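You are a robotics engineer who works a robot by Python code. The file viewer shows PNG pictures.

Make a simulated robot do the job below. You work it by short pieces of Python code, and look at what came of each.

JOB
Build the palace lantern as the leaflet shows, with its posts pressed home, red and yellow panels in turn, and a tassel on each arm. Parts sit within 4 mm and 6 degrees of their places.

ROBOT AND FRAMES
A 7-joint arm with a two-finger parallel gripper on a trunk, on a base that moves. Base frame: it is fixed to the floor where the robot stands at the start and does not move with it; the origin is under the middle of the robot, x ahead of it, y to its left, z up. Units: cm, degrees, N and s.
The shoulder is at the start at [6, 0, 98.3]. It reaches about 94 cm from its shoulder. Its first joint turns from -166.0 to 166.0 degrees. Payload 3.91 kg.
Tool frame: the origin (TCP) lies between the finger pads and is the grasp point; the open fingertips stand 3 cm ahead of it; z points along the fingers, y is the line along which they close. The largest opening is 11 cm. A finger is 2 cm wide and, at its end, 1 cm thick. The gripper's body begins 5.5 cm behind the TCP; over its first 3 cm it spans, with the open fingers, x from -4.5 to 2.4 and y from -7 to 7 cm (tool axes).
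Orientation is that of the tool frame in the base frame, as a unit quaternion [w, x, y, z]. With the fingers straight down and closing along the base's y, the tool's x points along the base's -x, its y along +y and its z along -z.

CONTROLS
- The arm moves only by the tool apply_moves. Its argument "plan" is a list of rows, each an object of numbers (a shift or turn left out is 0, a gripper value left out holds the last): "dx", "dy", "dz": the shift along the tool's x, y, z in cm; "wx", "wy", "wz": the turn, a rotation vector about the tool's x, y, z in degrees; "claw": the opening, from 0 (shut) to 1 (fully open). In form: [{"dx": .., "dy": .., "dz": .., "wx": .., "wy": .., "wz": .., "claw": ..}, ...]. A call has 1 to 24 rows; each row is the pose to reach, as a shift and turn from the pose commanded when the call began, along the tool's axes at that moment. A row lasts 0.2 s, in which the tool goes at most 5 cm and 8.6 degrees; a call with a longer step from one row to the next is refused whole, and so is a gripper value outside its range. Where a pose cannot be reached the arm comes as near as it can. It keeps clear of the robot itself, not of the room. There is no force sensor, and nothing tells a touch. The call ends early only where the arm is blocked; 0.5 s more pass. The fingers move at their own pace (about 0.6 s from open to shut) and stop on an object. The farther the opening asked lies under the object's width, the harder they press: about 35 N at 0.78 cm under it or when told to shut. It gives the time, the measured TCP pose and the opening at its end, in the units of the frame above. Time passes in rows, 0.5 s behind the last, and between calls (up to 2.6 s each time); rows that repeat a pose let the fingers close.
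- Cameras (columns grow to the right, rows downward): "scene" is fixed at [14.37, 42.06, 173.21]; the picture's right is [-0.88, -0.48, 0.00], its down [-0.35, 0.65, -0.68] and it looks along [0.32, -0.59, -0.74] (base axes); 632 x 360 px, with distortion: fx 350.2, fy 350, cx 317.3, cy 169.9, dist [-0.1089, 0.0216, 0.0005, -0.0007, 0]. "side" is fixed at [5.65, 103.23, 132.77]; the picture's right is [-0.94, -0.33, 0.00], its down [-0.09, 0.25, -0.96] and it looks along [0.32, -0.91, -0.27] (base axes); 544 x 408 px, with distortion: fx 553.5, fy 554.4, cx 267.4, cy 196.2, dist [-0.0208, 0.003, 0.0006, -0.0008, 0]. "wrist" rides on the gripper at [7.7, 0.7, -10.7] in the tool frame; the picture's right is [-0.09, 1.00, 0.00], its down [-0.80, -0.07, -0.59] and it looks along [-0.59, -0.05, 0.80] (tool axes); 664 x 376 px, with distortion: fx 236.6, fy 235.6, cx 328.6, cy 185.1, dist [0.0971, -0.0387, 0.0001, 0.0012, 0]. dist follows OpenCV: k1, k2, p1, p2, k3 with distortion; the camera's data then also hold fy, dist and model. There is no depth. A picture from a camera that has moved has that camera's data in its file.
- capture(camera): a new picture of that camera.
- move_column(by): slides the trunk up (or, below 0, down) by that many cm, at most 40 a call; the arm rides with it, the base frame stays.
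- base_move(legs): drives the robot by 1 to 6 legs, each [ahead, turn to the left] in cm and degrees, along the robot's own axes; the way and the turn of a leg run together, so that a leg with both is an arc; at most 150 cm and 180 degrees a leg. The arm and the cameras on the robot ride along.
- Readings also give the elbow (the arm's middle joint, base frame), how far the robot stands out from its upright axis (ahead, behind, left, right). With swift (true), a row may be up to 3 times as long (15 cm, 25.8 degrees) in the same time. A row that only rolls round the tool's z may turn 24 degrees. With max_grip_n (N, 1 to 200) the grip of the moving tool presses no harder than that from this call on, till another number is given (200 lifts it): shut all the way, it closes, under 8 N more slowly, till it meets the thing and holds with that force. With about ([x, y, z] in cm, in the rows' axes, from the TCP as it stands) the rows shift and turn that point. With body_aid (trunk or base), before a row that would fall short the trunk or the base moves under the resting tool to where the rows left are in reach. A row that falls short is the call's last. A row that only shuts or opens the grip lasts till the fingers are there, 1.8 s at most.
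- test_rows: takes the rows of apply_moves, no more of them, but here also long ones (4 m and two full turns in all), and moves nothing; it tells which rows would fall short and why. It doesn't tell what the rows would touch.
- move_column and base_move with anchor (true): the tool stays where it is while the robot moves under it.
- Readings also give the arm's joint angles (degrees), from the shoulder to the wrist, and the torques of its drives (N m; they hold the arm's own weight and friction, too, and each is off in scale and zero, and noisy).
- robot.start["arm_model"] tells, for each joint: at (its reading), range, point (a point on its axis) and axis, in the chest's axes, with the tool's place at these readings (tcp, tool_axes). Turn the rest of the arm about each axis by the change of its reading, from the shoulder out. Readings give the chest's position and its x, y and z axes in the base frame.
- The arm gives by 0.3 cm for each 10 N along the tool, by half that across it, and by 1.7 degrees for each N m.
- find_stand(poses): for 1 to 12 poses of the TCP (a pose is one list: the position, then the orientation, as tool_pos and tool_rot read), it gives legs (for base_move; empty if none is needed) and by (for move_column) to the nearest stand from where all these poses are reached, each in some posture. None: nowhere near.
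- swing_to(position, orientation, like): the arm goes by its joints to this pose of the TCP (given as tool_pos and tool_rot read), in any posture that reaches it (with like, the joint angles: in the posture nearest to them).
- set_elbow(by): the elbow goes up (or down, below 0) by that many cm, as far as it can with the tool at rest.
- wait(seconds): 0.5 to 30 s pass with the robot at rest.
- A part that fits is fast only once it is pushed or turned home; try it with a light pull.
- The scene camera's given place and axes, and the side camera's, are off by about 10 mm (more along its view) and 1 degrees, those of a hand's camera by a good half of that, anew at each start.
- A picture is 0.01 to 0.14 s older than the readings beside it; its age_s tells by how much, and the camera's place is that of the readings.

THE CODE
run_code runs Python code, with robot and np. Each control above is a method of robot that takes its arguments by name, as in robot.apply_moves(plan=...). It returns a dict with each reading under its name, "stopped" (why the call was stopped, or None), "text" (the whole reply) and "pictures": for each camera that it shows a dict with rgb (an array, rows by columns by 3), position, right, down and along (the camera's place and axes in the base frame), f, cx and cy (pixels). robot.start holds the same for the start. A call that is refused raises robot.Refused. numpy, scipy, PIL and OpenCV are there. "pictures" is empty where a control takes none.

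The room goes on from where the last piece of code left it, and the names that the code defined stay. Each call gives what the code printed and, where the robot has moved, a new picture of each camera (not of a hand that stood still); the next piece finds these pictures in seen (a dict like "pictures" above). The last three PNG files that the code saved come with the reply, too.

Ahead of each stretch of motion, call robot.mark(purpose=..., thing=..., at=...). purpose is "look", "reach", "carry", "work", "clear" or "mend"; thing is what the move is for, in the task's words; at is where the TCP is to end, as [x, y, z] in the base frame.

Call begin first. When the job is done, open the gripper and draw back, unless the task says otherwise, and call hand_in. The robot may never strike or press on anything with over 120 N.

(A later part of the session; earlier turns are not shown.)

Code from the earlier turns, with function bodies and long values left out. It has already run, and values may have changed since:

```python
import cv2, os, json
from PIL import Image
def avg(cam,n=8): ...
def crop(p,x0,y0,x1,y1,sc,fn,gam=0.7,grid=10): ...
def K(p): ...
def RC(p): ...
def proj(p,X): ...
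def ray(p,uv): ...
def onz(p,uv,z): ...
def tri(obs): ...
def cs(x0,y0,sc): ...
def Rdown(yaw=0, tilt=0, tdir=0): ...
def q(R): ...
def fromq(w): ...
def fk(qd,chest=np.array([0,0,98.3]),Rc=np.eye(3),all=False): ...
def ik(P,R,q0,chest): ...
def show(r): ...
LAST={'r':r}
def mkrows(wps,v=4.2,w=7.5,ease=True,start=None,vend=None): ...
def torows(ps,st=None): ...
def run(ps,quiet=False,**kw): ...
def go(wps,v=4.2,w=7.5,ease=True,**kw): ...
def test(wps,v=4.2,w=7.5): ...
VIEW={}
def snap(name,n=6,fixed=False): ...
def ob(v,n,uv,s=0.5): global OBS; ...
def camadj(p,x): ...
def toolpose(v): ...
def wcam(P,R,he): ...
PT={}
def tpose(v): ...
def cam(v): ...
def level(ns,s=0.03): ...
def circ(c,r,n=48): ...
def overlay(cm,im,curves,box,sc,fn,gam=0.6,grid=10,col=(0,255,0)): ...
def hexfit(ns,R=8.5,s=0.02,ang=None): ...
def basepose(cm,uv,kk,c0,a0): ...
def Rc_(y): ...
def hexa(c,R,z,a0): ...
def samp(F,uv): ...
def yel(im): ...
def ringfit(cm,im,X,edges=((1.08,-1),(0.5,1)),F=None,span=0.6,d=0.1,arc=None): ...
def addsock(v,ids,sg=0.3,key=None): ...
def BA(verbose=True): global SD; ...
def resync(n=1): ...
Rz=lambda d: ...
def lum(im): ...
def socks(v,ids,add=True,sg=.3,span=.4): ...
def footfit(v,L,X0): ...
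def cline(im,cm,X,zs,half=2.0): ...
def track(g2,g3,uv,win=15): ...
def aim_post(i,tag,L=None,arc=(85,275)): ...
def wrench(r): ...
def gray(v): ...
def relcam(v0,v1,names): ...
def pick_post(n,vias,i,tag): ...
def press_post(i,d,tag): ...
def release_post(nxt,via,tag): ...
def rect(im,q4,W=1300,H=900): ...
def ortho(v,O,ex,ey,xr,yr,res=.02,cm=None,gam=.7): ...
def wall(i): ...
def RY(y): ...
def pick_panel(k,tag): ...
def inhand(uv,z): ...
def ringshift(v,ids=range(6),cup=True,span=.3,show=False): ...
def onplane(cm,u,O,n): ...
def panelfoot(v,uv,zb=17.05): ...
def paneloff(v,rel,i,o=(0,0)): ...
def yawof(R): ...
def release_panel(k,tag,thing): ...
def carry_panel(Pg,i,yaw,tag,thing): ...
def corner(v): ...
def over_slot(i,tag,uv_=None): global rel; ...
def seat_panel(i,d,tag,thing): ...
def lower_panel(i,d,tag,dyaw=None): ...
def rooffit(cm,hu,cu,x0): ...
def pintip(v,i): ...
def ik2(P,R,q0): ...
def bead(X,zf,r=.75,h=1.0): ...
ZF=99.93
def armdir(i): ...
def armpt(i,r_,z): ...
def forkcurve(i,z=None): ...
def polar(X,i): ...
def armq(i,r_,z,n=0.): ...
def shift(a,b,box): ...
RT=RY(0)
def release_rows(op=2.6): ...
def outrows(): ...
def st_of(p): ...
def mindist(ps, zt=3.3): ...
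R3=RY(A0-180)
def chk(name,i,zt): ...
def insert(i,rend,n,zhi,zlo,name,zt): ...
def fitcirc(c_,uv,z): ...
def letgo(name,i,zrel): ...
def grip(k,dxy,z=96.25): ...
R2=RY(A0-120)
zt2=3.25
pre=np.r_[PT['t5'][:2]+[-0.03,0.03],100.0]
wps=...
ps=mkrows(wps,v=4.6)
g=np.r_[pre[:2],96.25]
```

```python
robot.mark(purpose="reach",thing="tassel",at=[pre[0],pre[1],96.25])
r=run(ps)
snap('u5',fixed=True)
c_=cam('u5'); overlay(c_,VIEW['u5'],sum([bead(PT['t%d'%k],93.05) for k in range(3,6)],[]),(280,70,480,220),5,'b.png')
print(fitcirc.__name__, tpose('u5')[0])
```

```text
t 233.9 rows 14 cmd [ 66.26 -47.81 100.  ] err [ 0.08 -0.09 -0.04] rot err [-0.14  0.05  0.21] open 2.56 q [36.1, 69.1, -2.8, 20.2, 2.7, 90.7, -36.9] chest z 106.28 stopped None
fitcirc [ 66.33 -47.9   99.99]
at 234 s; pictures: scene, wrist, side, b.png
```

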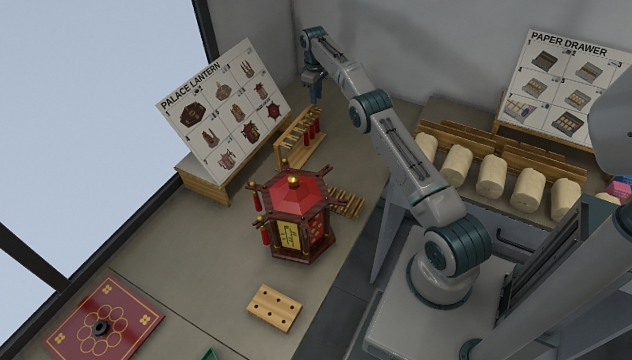

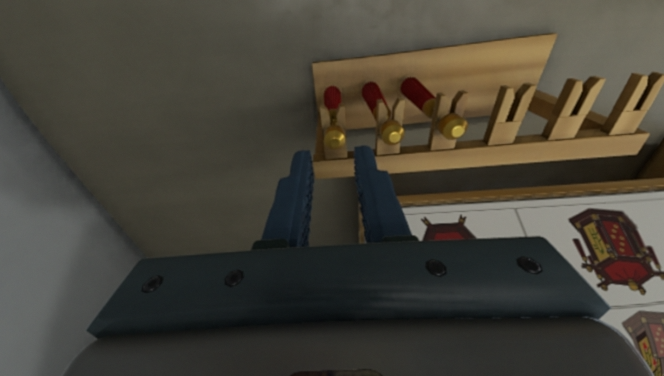

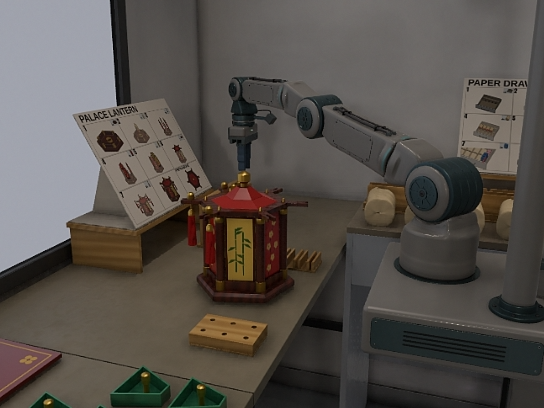

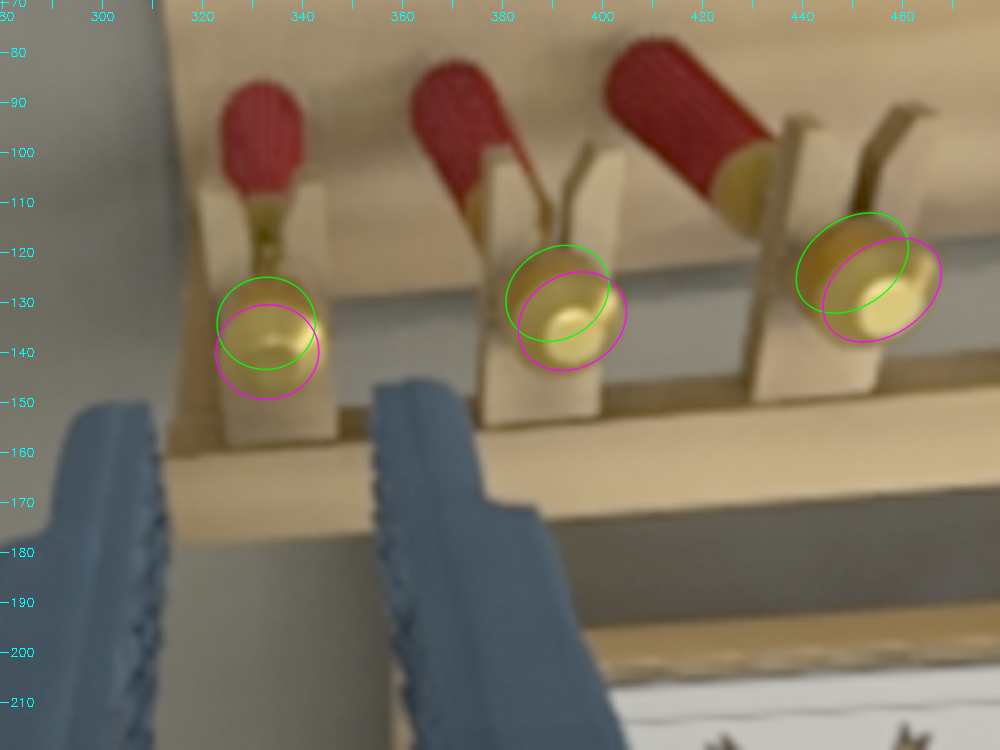

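```python
zt5=grip(5,[-0.02,0.12],96.28)
zi=103.68
o=outrows()
wps=[([62.0,-47.4,97.3],RY(1),0,2.0),([55.5,-38,101.8],RY(28),0),([47.3,-26,zi],RY(63),0),(armq(5,16.3,zi,0.25),R2,0),(armq(5,15.1,zi),R2,0,1.6)]
ps=o+mkrows(wps,v=4.3,w=8.0,start=st_of(o[-1]))
mindist(ps); print(len(ps),robot.test_rows(plan=torows(ps))['text'])
```

```text
t 236.3 rows 7 cmd [ 66.27 -47.72  96.28] err [0.11 0.07 0.16] rot err [-0.14 -0.06  0.21] open 1.46 q [35.7, 67.3, -2.8, 29.9, 2.7, 82.8, -37.0] chest z 106.28 stopped None
[ 66.32 -47.67  96.39]
[66.2, -47.7, 96.7, -0.0, 32.9, 45.1]
[65.3, -47.7, 96.7, -0.0, 32.7, 44.8]
[64.0, -47.7, 96.7, -0.0, 32.5, 44.3]
[62.9, -47.6, 97.0, 0.0, 32.2, 43.9]
[61.0, -46.8, 97.8, 5.0, 31.3, 42.6]
[59.1, -44.3, 99.3, 13.0, 28.5, 39.6]
[57.2, -40.8, 100.9, 21.0, 24.6, 35.8]
[55.3, -37.7, 101.9, 29.0, 20.9, 32.4]
[53.3, -34.9, 102.5, 37.0, 17.6, 29.4]
[51.3, -32.3, 103.1, 45.0, 14.4, 26.5]
[49.4, -29.6, 103.5, 53.0, 11.2, 23.8]
[47.7, -26.8, 103.7, 61.0, 8.0, 21.0]
[46.0, -23.5, 103.7, 69.0, 4.5, 18.1]
[45.4, -21.0, 103.7, 74.0, 2.0, 15.7]
[45.5, -20.3, 103.7, 74.0, 1.4, 15.1]
15 every row is in reach
at 236 s; pictures: scene, wrist, side, a.png
```

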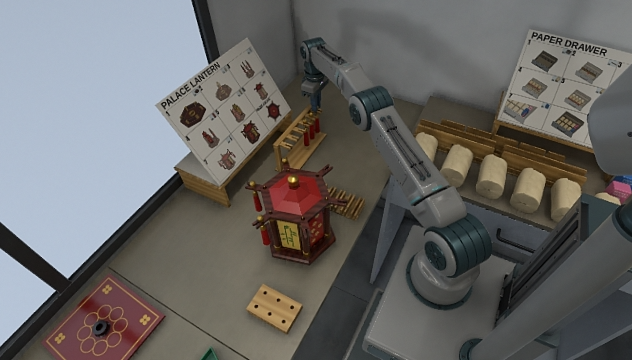

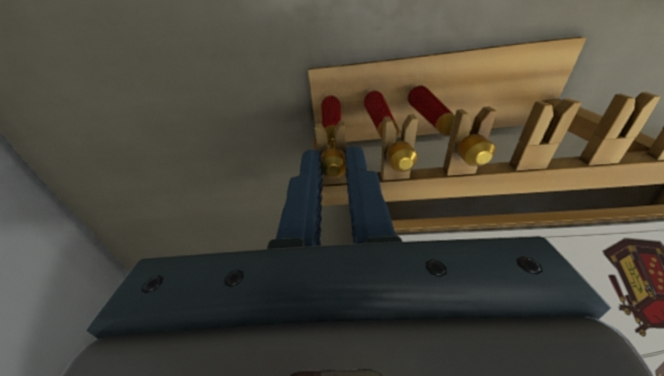

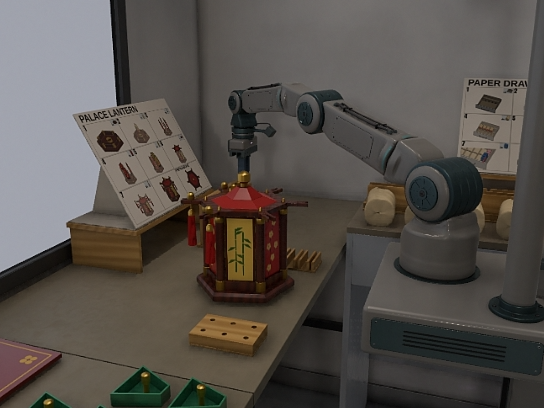

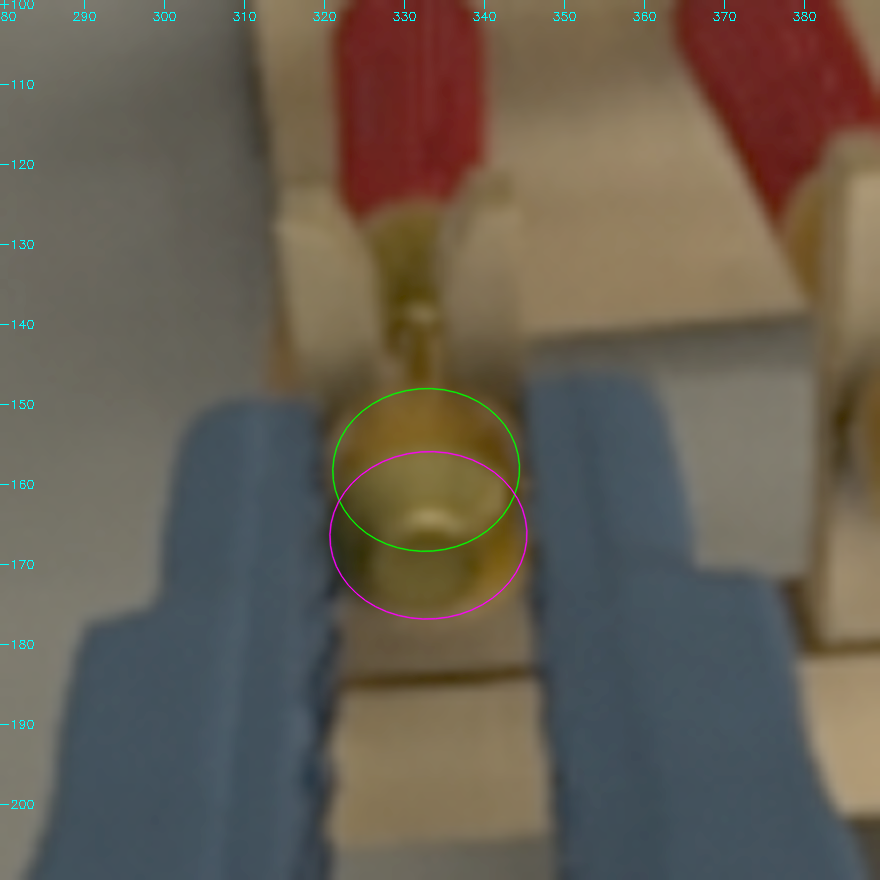

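```python
zi=103.75
wps=[([62.0,-47.4,97.3],RY(1),0,2.0),([55.5,-38,101.8],RY(28),0),([47.3,-26,zi],RY(63),0),(armq(5,16.3,zi,0.25),R2,0),(armq(5,15.1,zi),R2,0,1.6)]
ps=o+mkrows(wps,v=4.3,w=8.0,start=st_of(o[-1]))
robot.mark(purpose="carry",thing="tassel",at=armq(5,11.8,ZF+zt5).tolist())
r=run(ps)
def chk2(name,i,zt):
    snap(name,5,fixed=True); c_=cam(name); P,R=tpose(name); print('TCP',P,'polar',polar(P,i),'bead under z',P[2]-zt)
    overlay(c_,VIEW[name],[forkcurve(i),circ(armpt(i,8.5,ZF),.5)]+bead(P,P[2]-zt),(295,120,375,250),8,'a.png')
    overlay(c_,VIEW[name],[forkcurve(j%6) for j in (i-1,i,i+1)]+[circ(armpt(j%6,8.5,ZF),.5) for j in (i-1,i,i+1)],(140,120,540,290),3,'b.png')
    return c_,P
c_,P=chk2('hT5',5,zt5)
```

```text
t 239.7 rows 15 cmd [ 45.5  -20.34 103.75] err [0.1 0.1 0. ] rot err [ 0.    0.1  -0.05] open 1.46 q [36.7, 10.3, 16.0, 118.6, -3.2, 51.4, -93.0] chest z 106.28 stopped None
TCP [ 45.63 -20.26 103.69] polar [[14.98  0.1 ]] bead under z 100.35779382142658
at 240 s; pictures: scene, wrist, side, a.png, b.png
```

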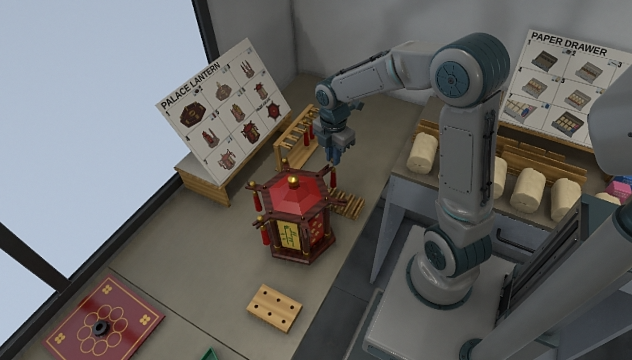

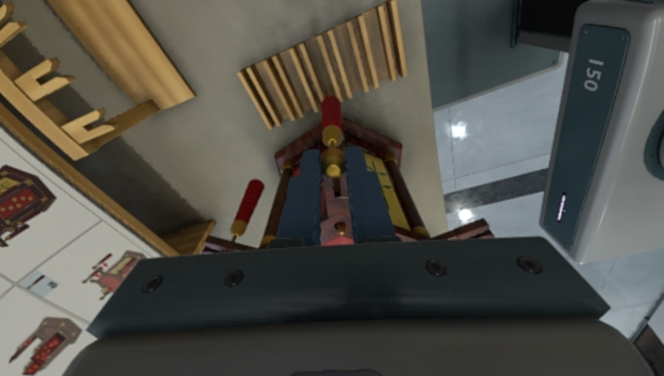

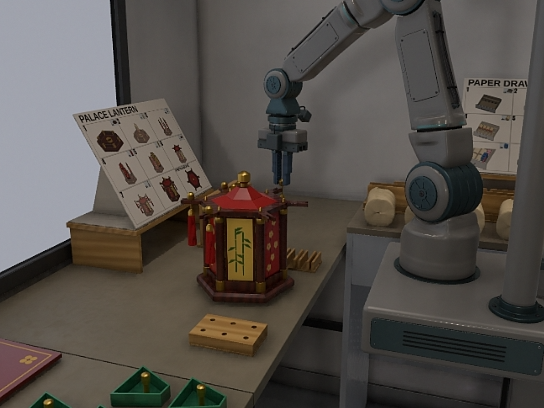

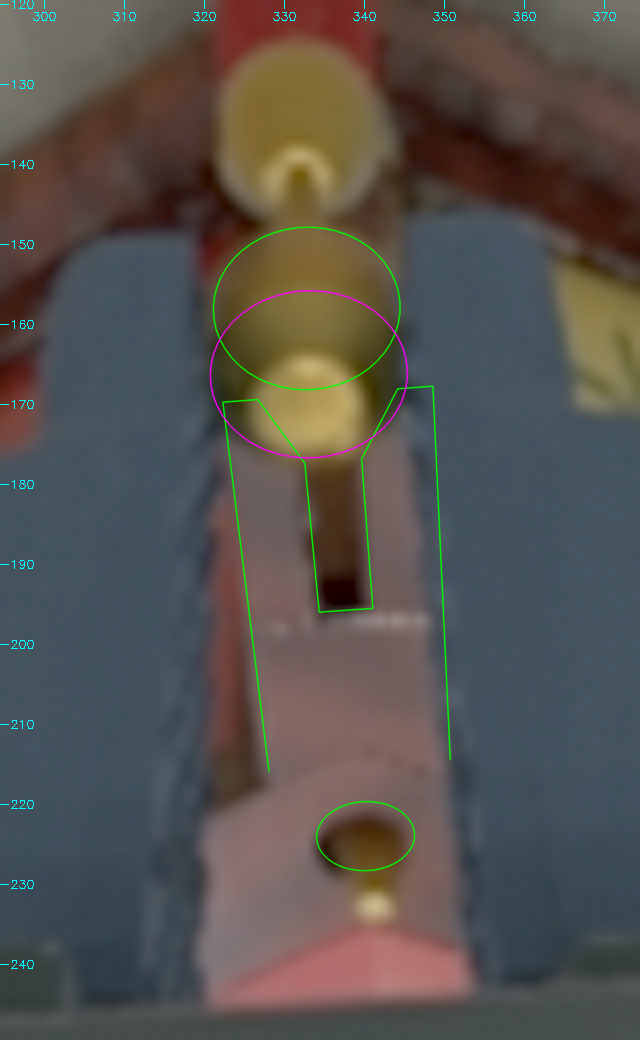

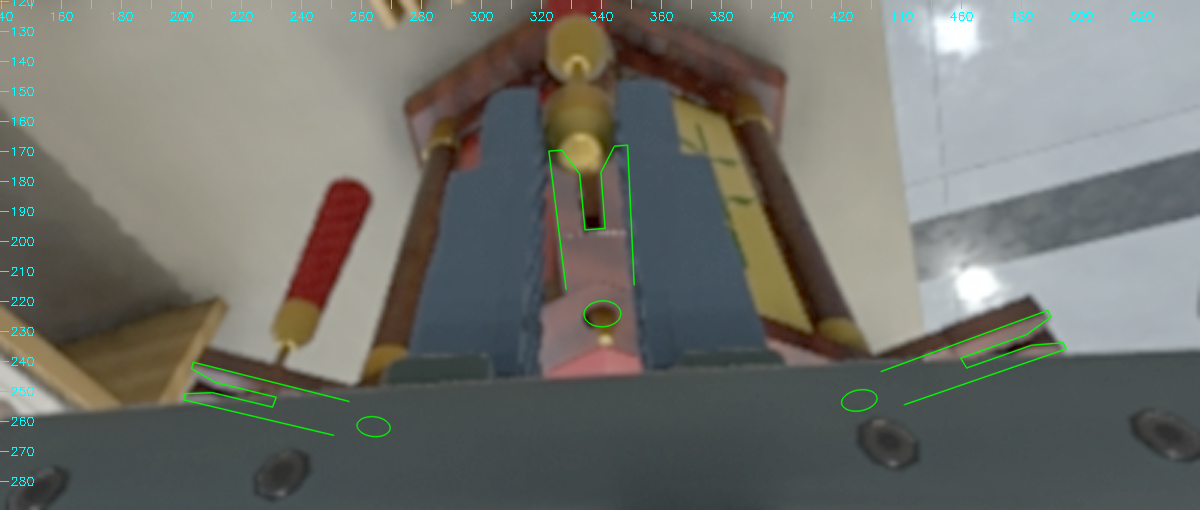

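```python
insert(5,11.75,-0.02,103.78,103.36,'iT5',zt5)
c_=cam('iT5'); P,R=tpose('iT5')
overlay(c_,VIEW['iT5'],[forkcurve(5),circ(armpt(5,8.5,ZF),.5)]+bead(P,P[2]-zt5),(290,110,380,230),8,'a.png')
print('scene',shift(VIEW['hT5_s'],VIEW['iT5_s'],(250,175,315,268)),'side',shift(VIEW['hT5_d'],VIEW['iT5_d'],(190,200,300,300)))
```

```text
t 241.3 rows 6 cmd [ 46.38 -17.11 103.36] err [ 0.   -0.03  0.01] rot err [ 0.    0.1  -0.12] open 1.46 q [33.5, 10.3, 17.4, 119.5, -3.6, 50.7, -88.0] chest z 106.28 stopped None
TCP [ 46.32 -17.16 103.34] polar [[11.81 -0.07]] bead under z 100.00552730412687
scene (array([0.01, 0.  ], dtype=float32), 0.9980203827901458) side (array([-0.  , -0.01], dtype=float32), 0.9973372732852149)
at 241 s; pictures: scene, wrist, side, a.png
```

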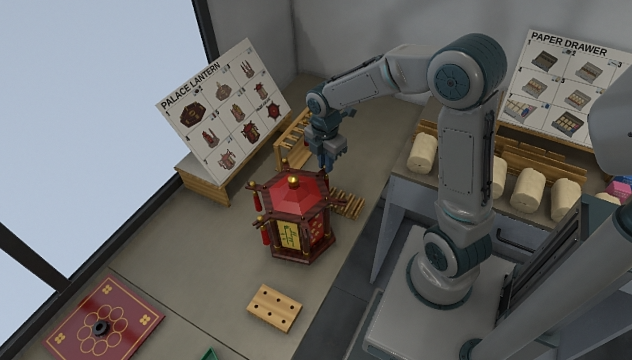

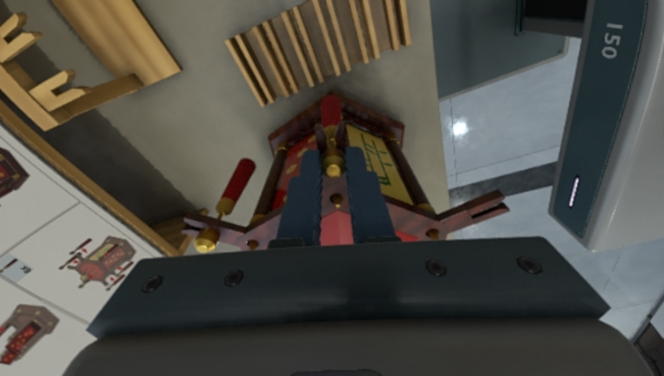

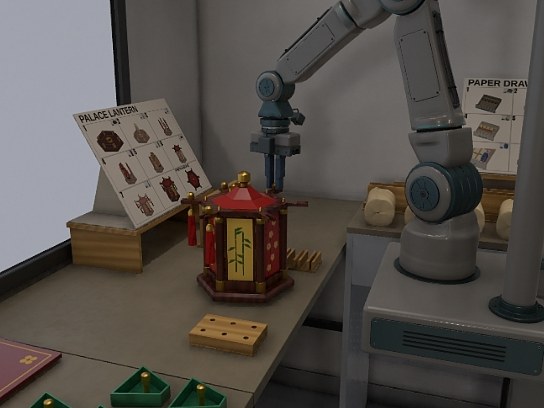

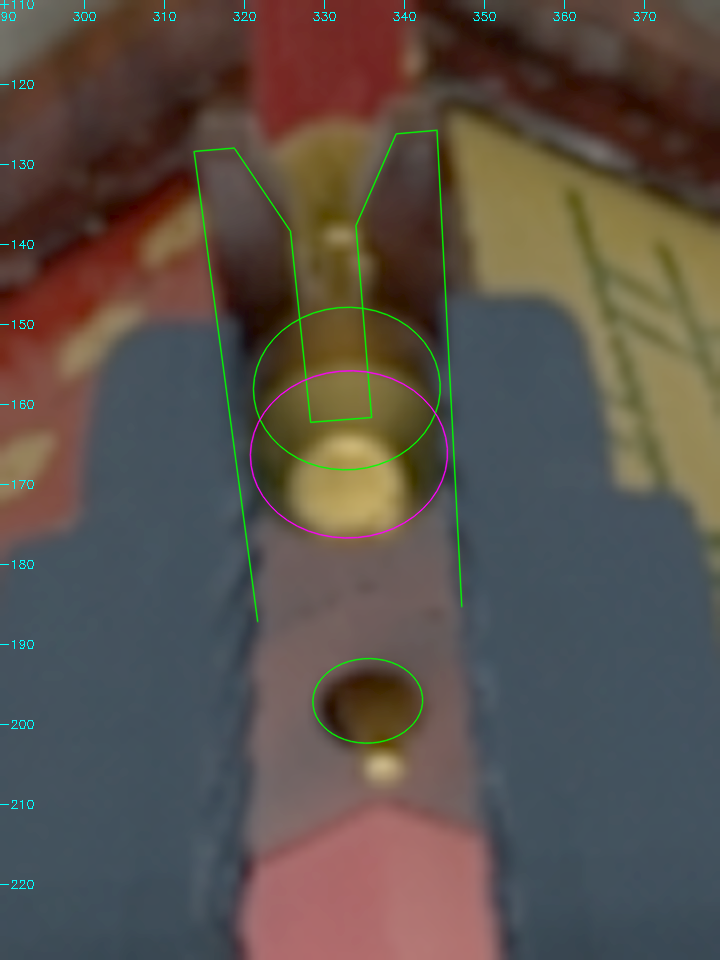

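```python
letgo('oT5',5,103.38)
pre=np.r_[PT['t4'][:2]+[0.0,0.0],100.0]
wps=[([51,-24.5,106],RY(54),2.6),([61,-37.5,104],RY(16),2.6),(pre+[-0.8,0.9,1.6],RY(2),2.6),(pre,RT,2.6)]
ps=mkrows(wps,v=4.6,w=8.0)
g=np.r_[pre[:2],96.25]
tt=robot.test_rows(plan=torows(ps+[(g,RT,2.6/11),(g+[-4,0,0.5],RT,0.)]))['text']; print(len(ps),tt)
if tt.startswith('every'):
    robot.mark(purpose="reach",thing="tassel",at=[pre[0],pre[1],96.25])
    r=run(ps)
    snap('u6',fixed=True)
    c_=cam('u6'); overlay(c_,VIEW['u6'],sum([bead(PT['t%d'%k],93.05) for k in range(3,5)],[]),(280,70,440,190),6,'b.png')
    print(tpose('u6')[0])
```

```text
t 242.7 rows 3 cmd [ 46.38 -17.11 105.98] err [ 0.21 -0.01  0.01] rot err [ 0.    0.1  -0.12] open 2.54 q [33.6, 8.2, 17.5, 117.1, -2.6, 55.0, -88.7] chest z 106.28 stopped None
11 every row is in reach
t 245.3 rows 11 cmd [ 66.22 -43.48 100.  ] err [-0.15  0.18 -0.13] rot err [-0.14  0.05  0.21] open 2.54 q [33.1, 57.0, -1.3, 44.8, 1.1, 78.3, -33.9] chest z 106.28 stopped None
[ 66.09 -43.29  99.86]
at 245 s; pictures: scene, wrist, side, a.png, b.png
```

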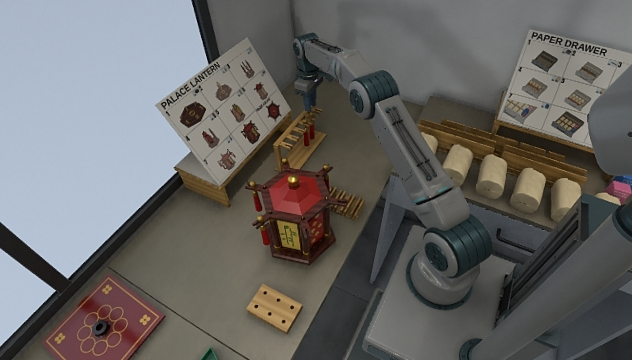

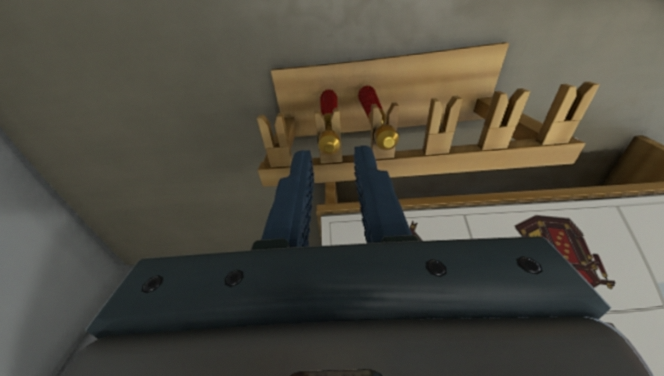

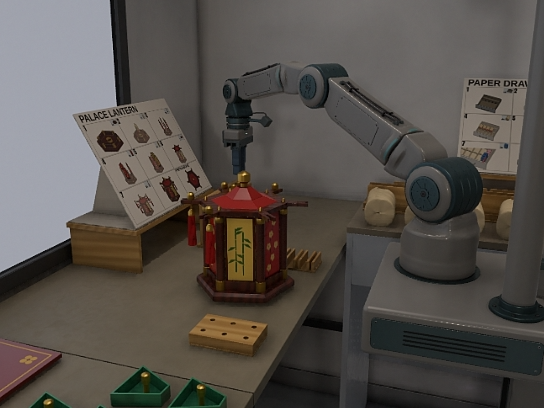

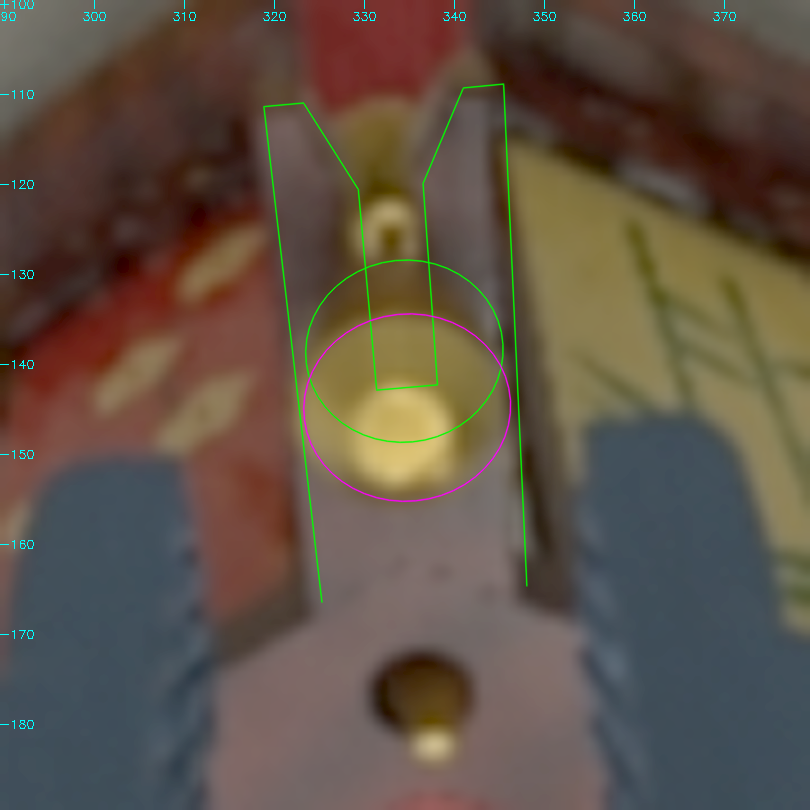

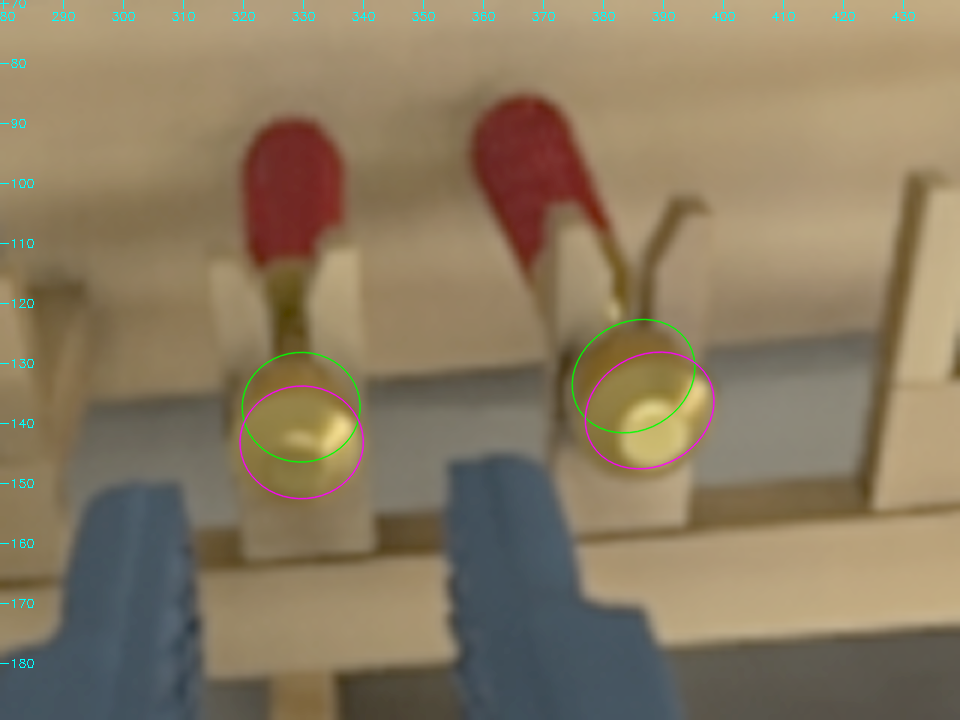

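```python
zt4=grip(4,[0.07,-0.13],96.28)
zi=103.7
o=outrows()
wps=[([62.0,-43.3,97.3],RY(0),0,2.0),([52,-32.5,102.3],RY(5),0),([39.5,-20.5,zi],RY(11),0),(armq(0,16.4,zi,1.4),R3,0),(armq(0,15.1,zi),R3,0,1.6)]
ps=o+mkrows(wps,v=4.3,w=8.0,start=st_of(o[-1]))
mindist(ps); print(len(ps),robot.test_rows(plan=torows(ps+[(armq(0,11.75,103.3),R3,0.)]))['text'])
print(LAST['r']['text'])
```

```text
t 247.7 rows 7 cmd [ 66.29 -43.61  96.28] err [-0.1   0.09 -0.04] rot err [-0.14  0.17 -0.24] open 1.44 q [33.1, 58.8, -1.3, 47.3, 1.2, 74.0, -33.6] chest z 106.28 stopped None
[ 66.2  -43.52  96.16]
[66.2, -43.6, 96.7, -0.0, 28.9, 41.3]
[65.3, -43.6, 96.7, -0.0, 28.7, 40.9]
[64.0, -43.6, 96.7, -0.0, 28.4, 40.5]
[63.1, -43.5, 97.0, -0.0, 28.2, 40.1]
[61.0, -42.9, 97.7, 0.0, 27.3, 38.8]
[58.5, -40.5, 99.1, 2.0, 24.9, 35.8]
[55.8, -37.0, 100.8, 3.0, 20.6, 31.8]
[52.9, -33.5, 102.1, 4.0, 16.2, 27.9]
[50.1, -30.6, 102.6, 6.0, 12.4, 24.8]
[47.0, -27.9, 103.1, 7.0, 9.0, 22.3]
[43.9, -25.2, 103.5, 9.0, 6.5, 20.2]
[41.0, -22.3, 103.7, 10.0, 5.9, 18.6]
[38.4, -19.0, 103.7, 11.0, 7.5, 17.3]
[35.7, -15.0, 103.7, 13.0, 5.8, 16.6]
[34.1, -11.6, 103.7, 14.0, 3.3, 16.6]
[34.4, -10.0, 103.7, 14.0, 2.1, 15.8]
[34.9, -9.5, 103.7, 14.0, 1.4, 15.1]
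17 every row is in reach
time_s: 247.7
tool_pos: [66.19, -43.52, 96.24]
tool_rot: [-0.001, 0.003, 1.0, 0.001]
opening: 1.44
joint angles: [33.1, 58.8, -1.3, 47.3, 1.2, 74.0, -33.6]
joint torques: [0.21, -31.17, -0.1, -7.26, 0.06, 0.05, 0.08]
elbow: [37.37, -24.26, 122.94]
joints allow a turn about the tool's z of: [220.0, -150.0]
trunk travel left (down, up): [-50.8, 10.2]
robot x, y, heading: [2.37, -5.77, 0.1]
stands out: [69.0, 25.0, 25.8, 43.9]
chest position: [2.47, -5.51, 106.28]
chest axes: [[1.0, 0.0045, -0.0001], [-0.0045, 1.0, 0.0001], [0.0001, -0.0001, 1.0]]
at 248 s; pictures: scene, wrist, side, a.png
```

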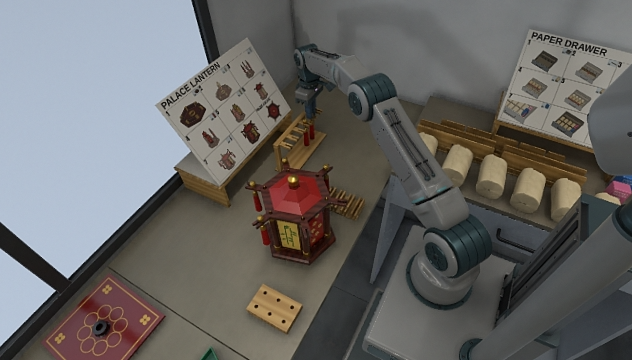

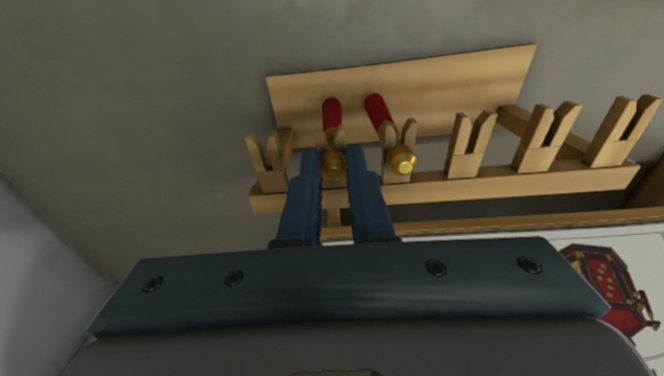

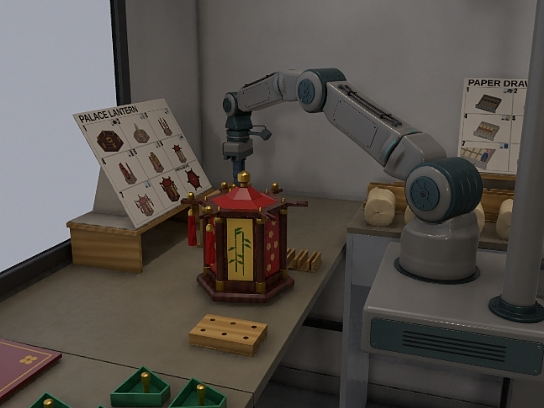

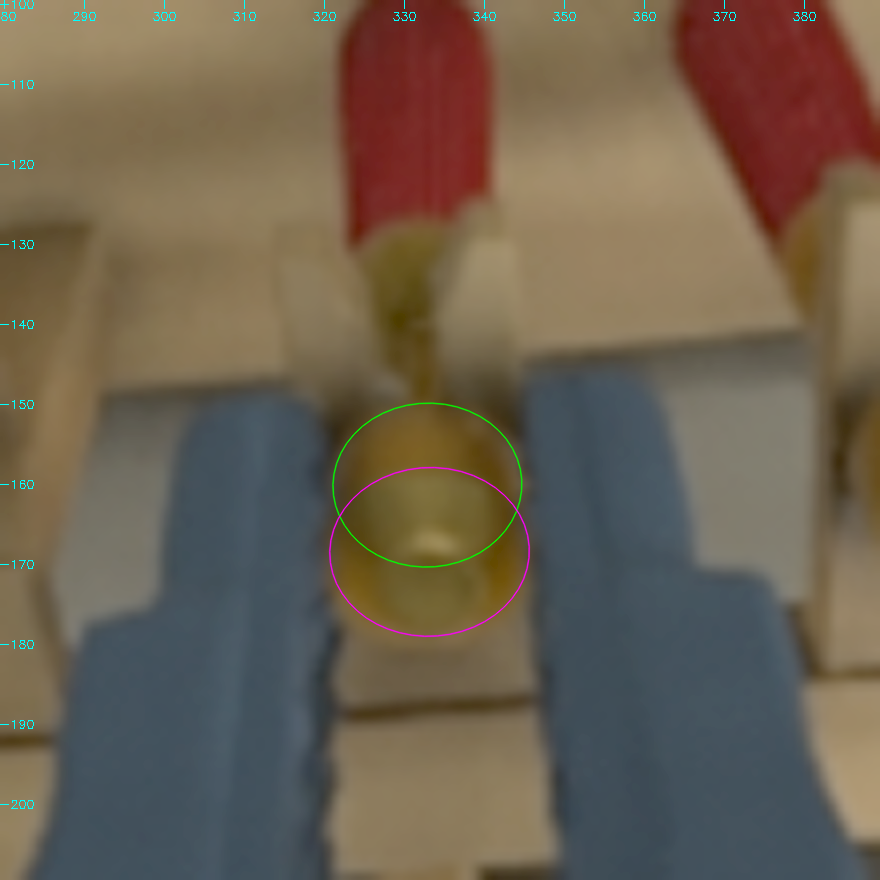

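```python
zt4=3.18; zi=103.62
wps=[([62.0,-43.3,97.3],RY(0),0,2.0),([52,-32.5,102.3],RY(5),0),([39.5,-20.5,zi],RY(11),0),(armq(0,16.4,zi,1.4),R3,0),(armq(0,15.1,zi),R3,0,1.6)]
ps=o+mkrows(wps,v=4.3,w=8.0,start=st_of(o[-1]))
robot.mark(purpose="carry",thing="tassel",at=armq(0,11.8,ZF+zt4).tolist())
r=run(ps)
c_,P=chk2('hT4',0,zt4)
```

```text
t 251.6 rows 17 cmd [ 34.94  -9.55 103.62] err [-0.07 -0.09  0.14] rot err [-0.02  0.08 -0.25] open 1.44 q [21.2, -8.8, 10.7, 140.0, 2.5, 48.6, -25.9] chest z 106.28 stopped None
TCP [ 34.88  -9.63 103.67] polar [[15.18  0.07]] bead under z 100.48872239508569
at 252 s; pictures: scene, wrist, side, a.png, b.png
```

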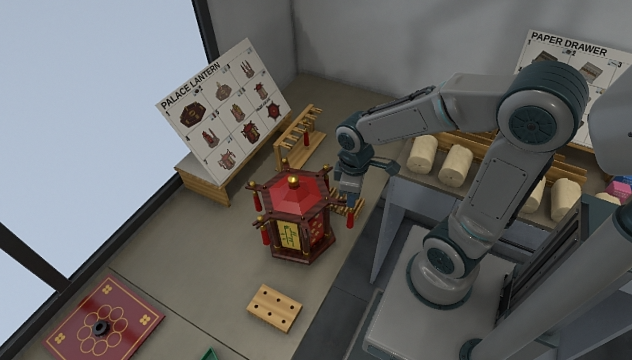

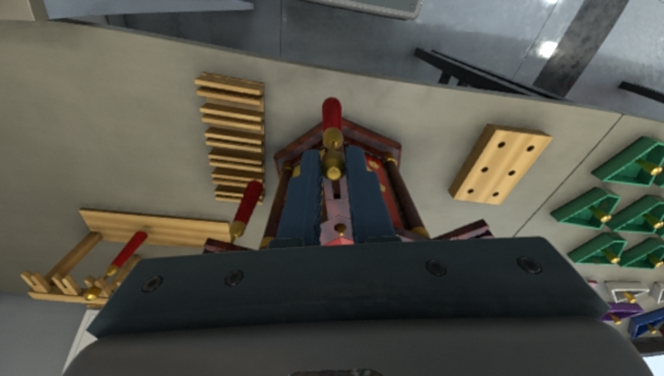

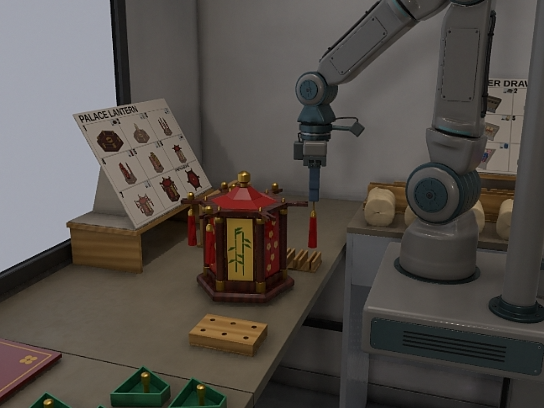

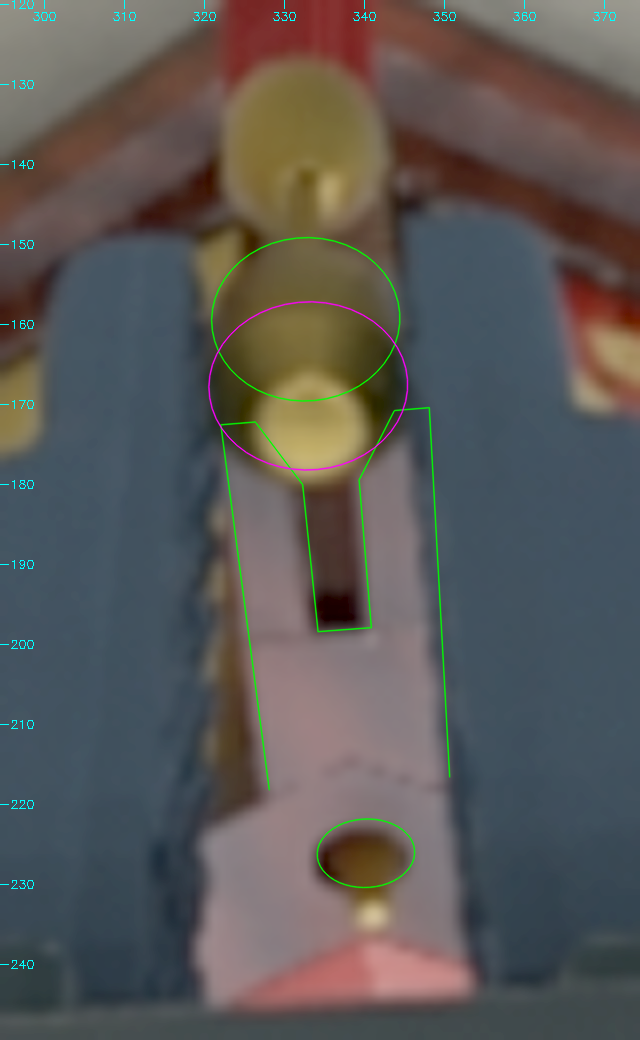

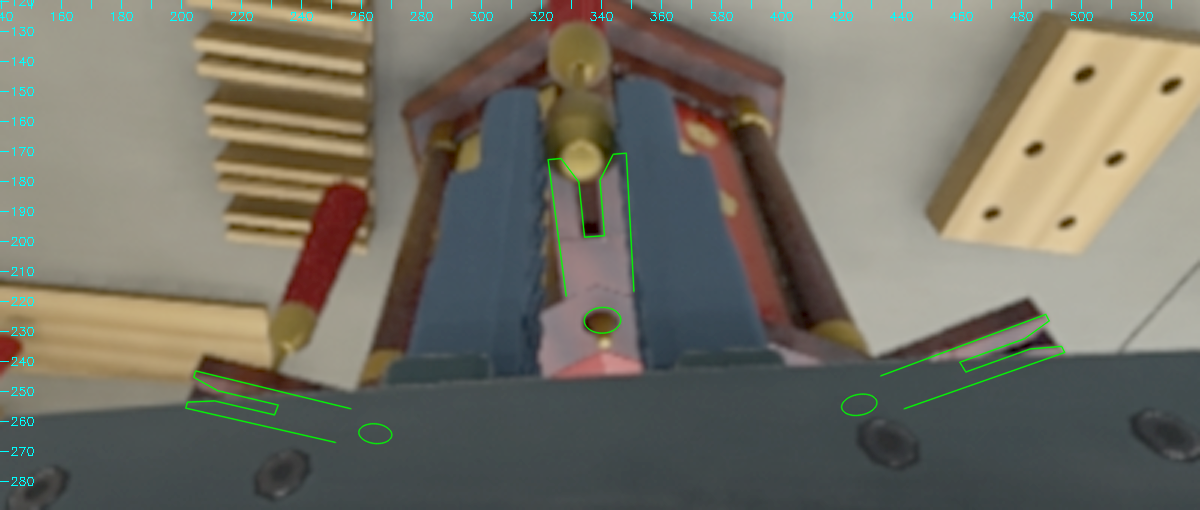

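```python
insert(0,11.82,0.03,103.6,103.2,'iT4',zt4)
c_=cam('iT4'); P,R=tpose('iT4')
overlay(c_,VIEW['iT4'],[forkcurve(0),circ(armpt(0,8.5,ZF),.5)]+bead(P,P[2]-zt4),(290,110,380,230),8,'a.png')
print('scene',shift(VIEW['hT4_s'],VIEW['iT4_s'],(250,175,315,268)),'side',shift(VIEW['hT4_d'],VIEW['iT4_d'],(190,180,285,300)))
```

```text
t 253.1 rows 6 cmd [ 38.12  -8.76 103.2 ] err [-0.08 -0.04  0.14] rot err [ 0.11 -0.02  0.1 ] open 1.44 q [19.9, -3.7, 12.6, 135.8, 1.4, 47.8, -22.5] chest z 106.28 stopped None
TCP [ 38.06  -8.82 103.23] polar [[11.89  0.07]] bead under z 100.05175782590106
scene (array([-0.01, -0.02], dtype=float32), 0.9991195790336297) side (array([-0.01, -0.01], dtype=float32), 0.997678601328891)
at 253 s; pictures: scene, wrist, side, a.png
```

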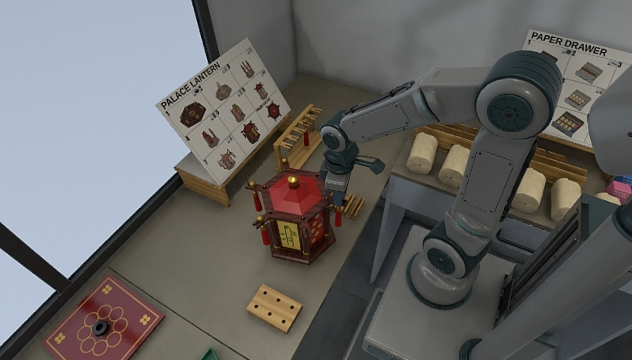

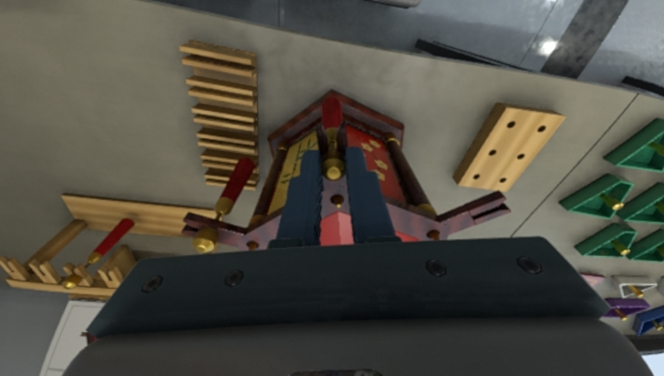

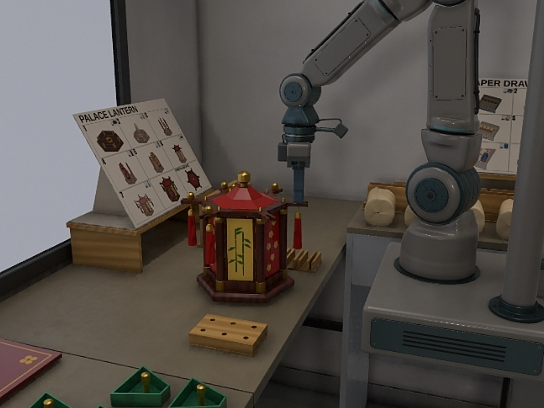

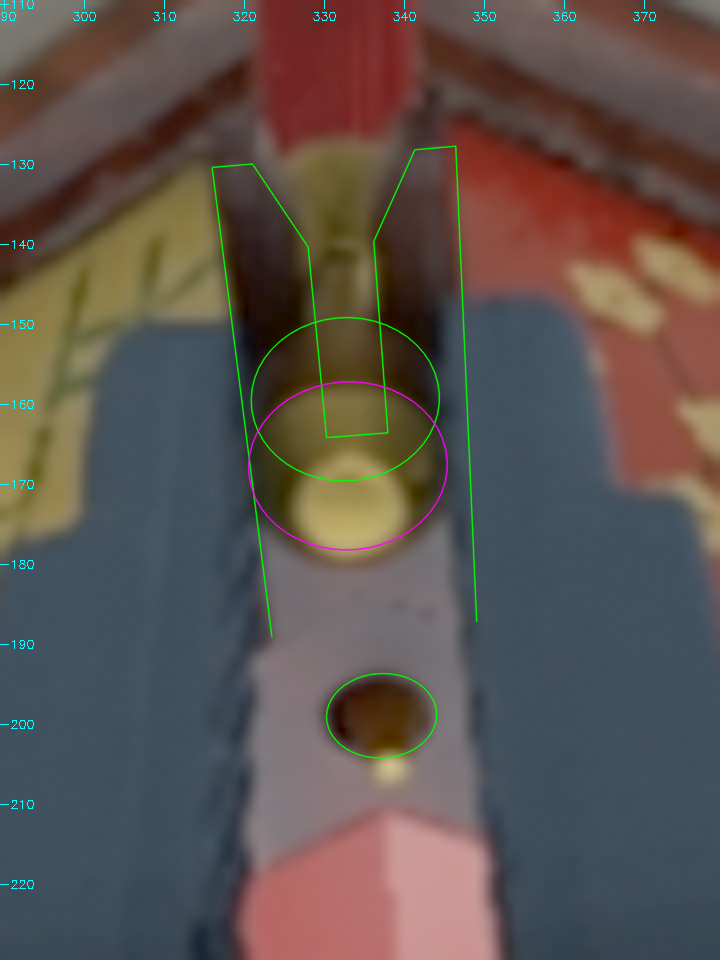

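```python
letgo('oT4',0,103.25)
pre=np.r_[PT['t3'][:2]+[0.05,-0.08],100.0]
wps=[([43,-14.5,107.2],RY(12),2.6),([59,-31.5,104.8],RY(4),2.6),(pre+[-0.9,0.9,1.6],RY(0.5),2.6),(pre,RT,2.6)]
ps=mkrows(wps,v=4.6,w=8.0)
g=np.r_[pre[:2],96.25]
tt=robot.test_rows(plan=torows(ps+[(g,RT,2.6/11),(g+[-4,0,0.5],RT,0.)]))['text']; print(len(ps),tt)
if tt.startswith('every'):
    robot.mark(purpose="reach",thing="tassel",at=[pre[0],pre[1],96.25])
    r=run(ps)
    snap('u7',fixed=True)
    c_=cam('u7'); overlay(c_,VIEW['u7'],sum([bead(PT['t%d'%k],93.05) for k in range(3,4)],[]),(280,70,440,190),6,'b.png')
    print(tpose('u7')[0])
```

```text
t 254.5 rows 3 cmd [ 38.12  -8.76 105.85] err [ 0.01 -0.01  0.11] rot err [-0.01 -0.04  0.1 ] open 2.53 q [19.9, -6.4, 12.1, 133.3, 1.9, 52.9, -23.1] chest z 106.28 stopped None
11 every row is in reach
t 257.0 rows 11 cmd [ 66.24 -39.4  100.  ] err [0.14 0.13 0.05] rot err [ 0.09  0.16 -0.13] open 2.53 q [32.0, 52.5, 3.0, 53.3, -2.2, 74.5, -29.2] chest z 106.29 stopped None
[ 66.42 -39.3   99.96]
at 257 s; pictures: scene, wrist, side, a.png, b.png
```

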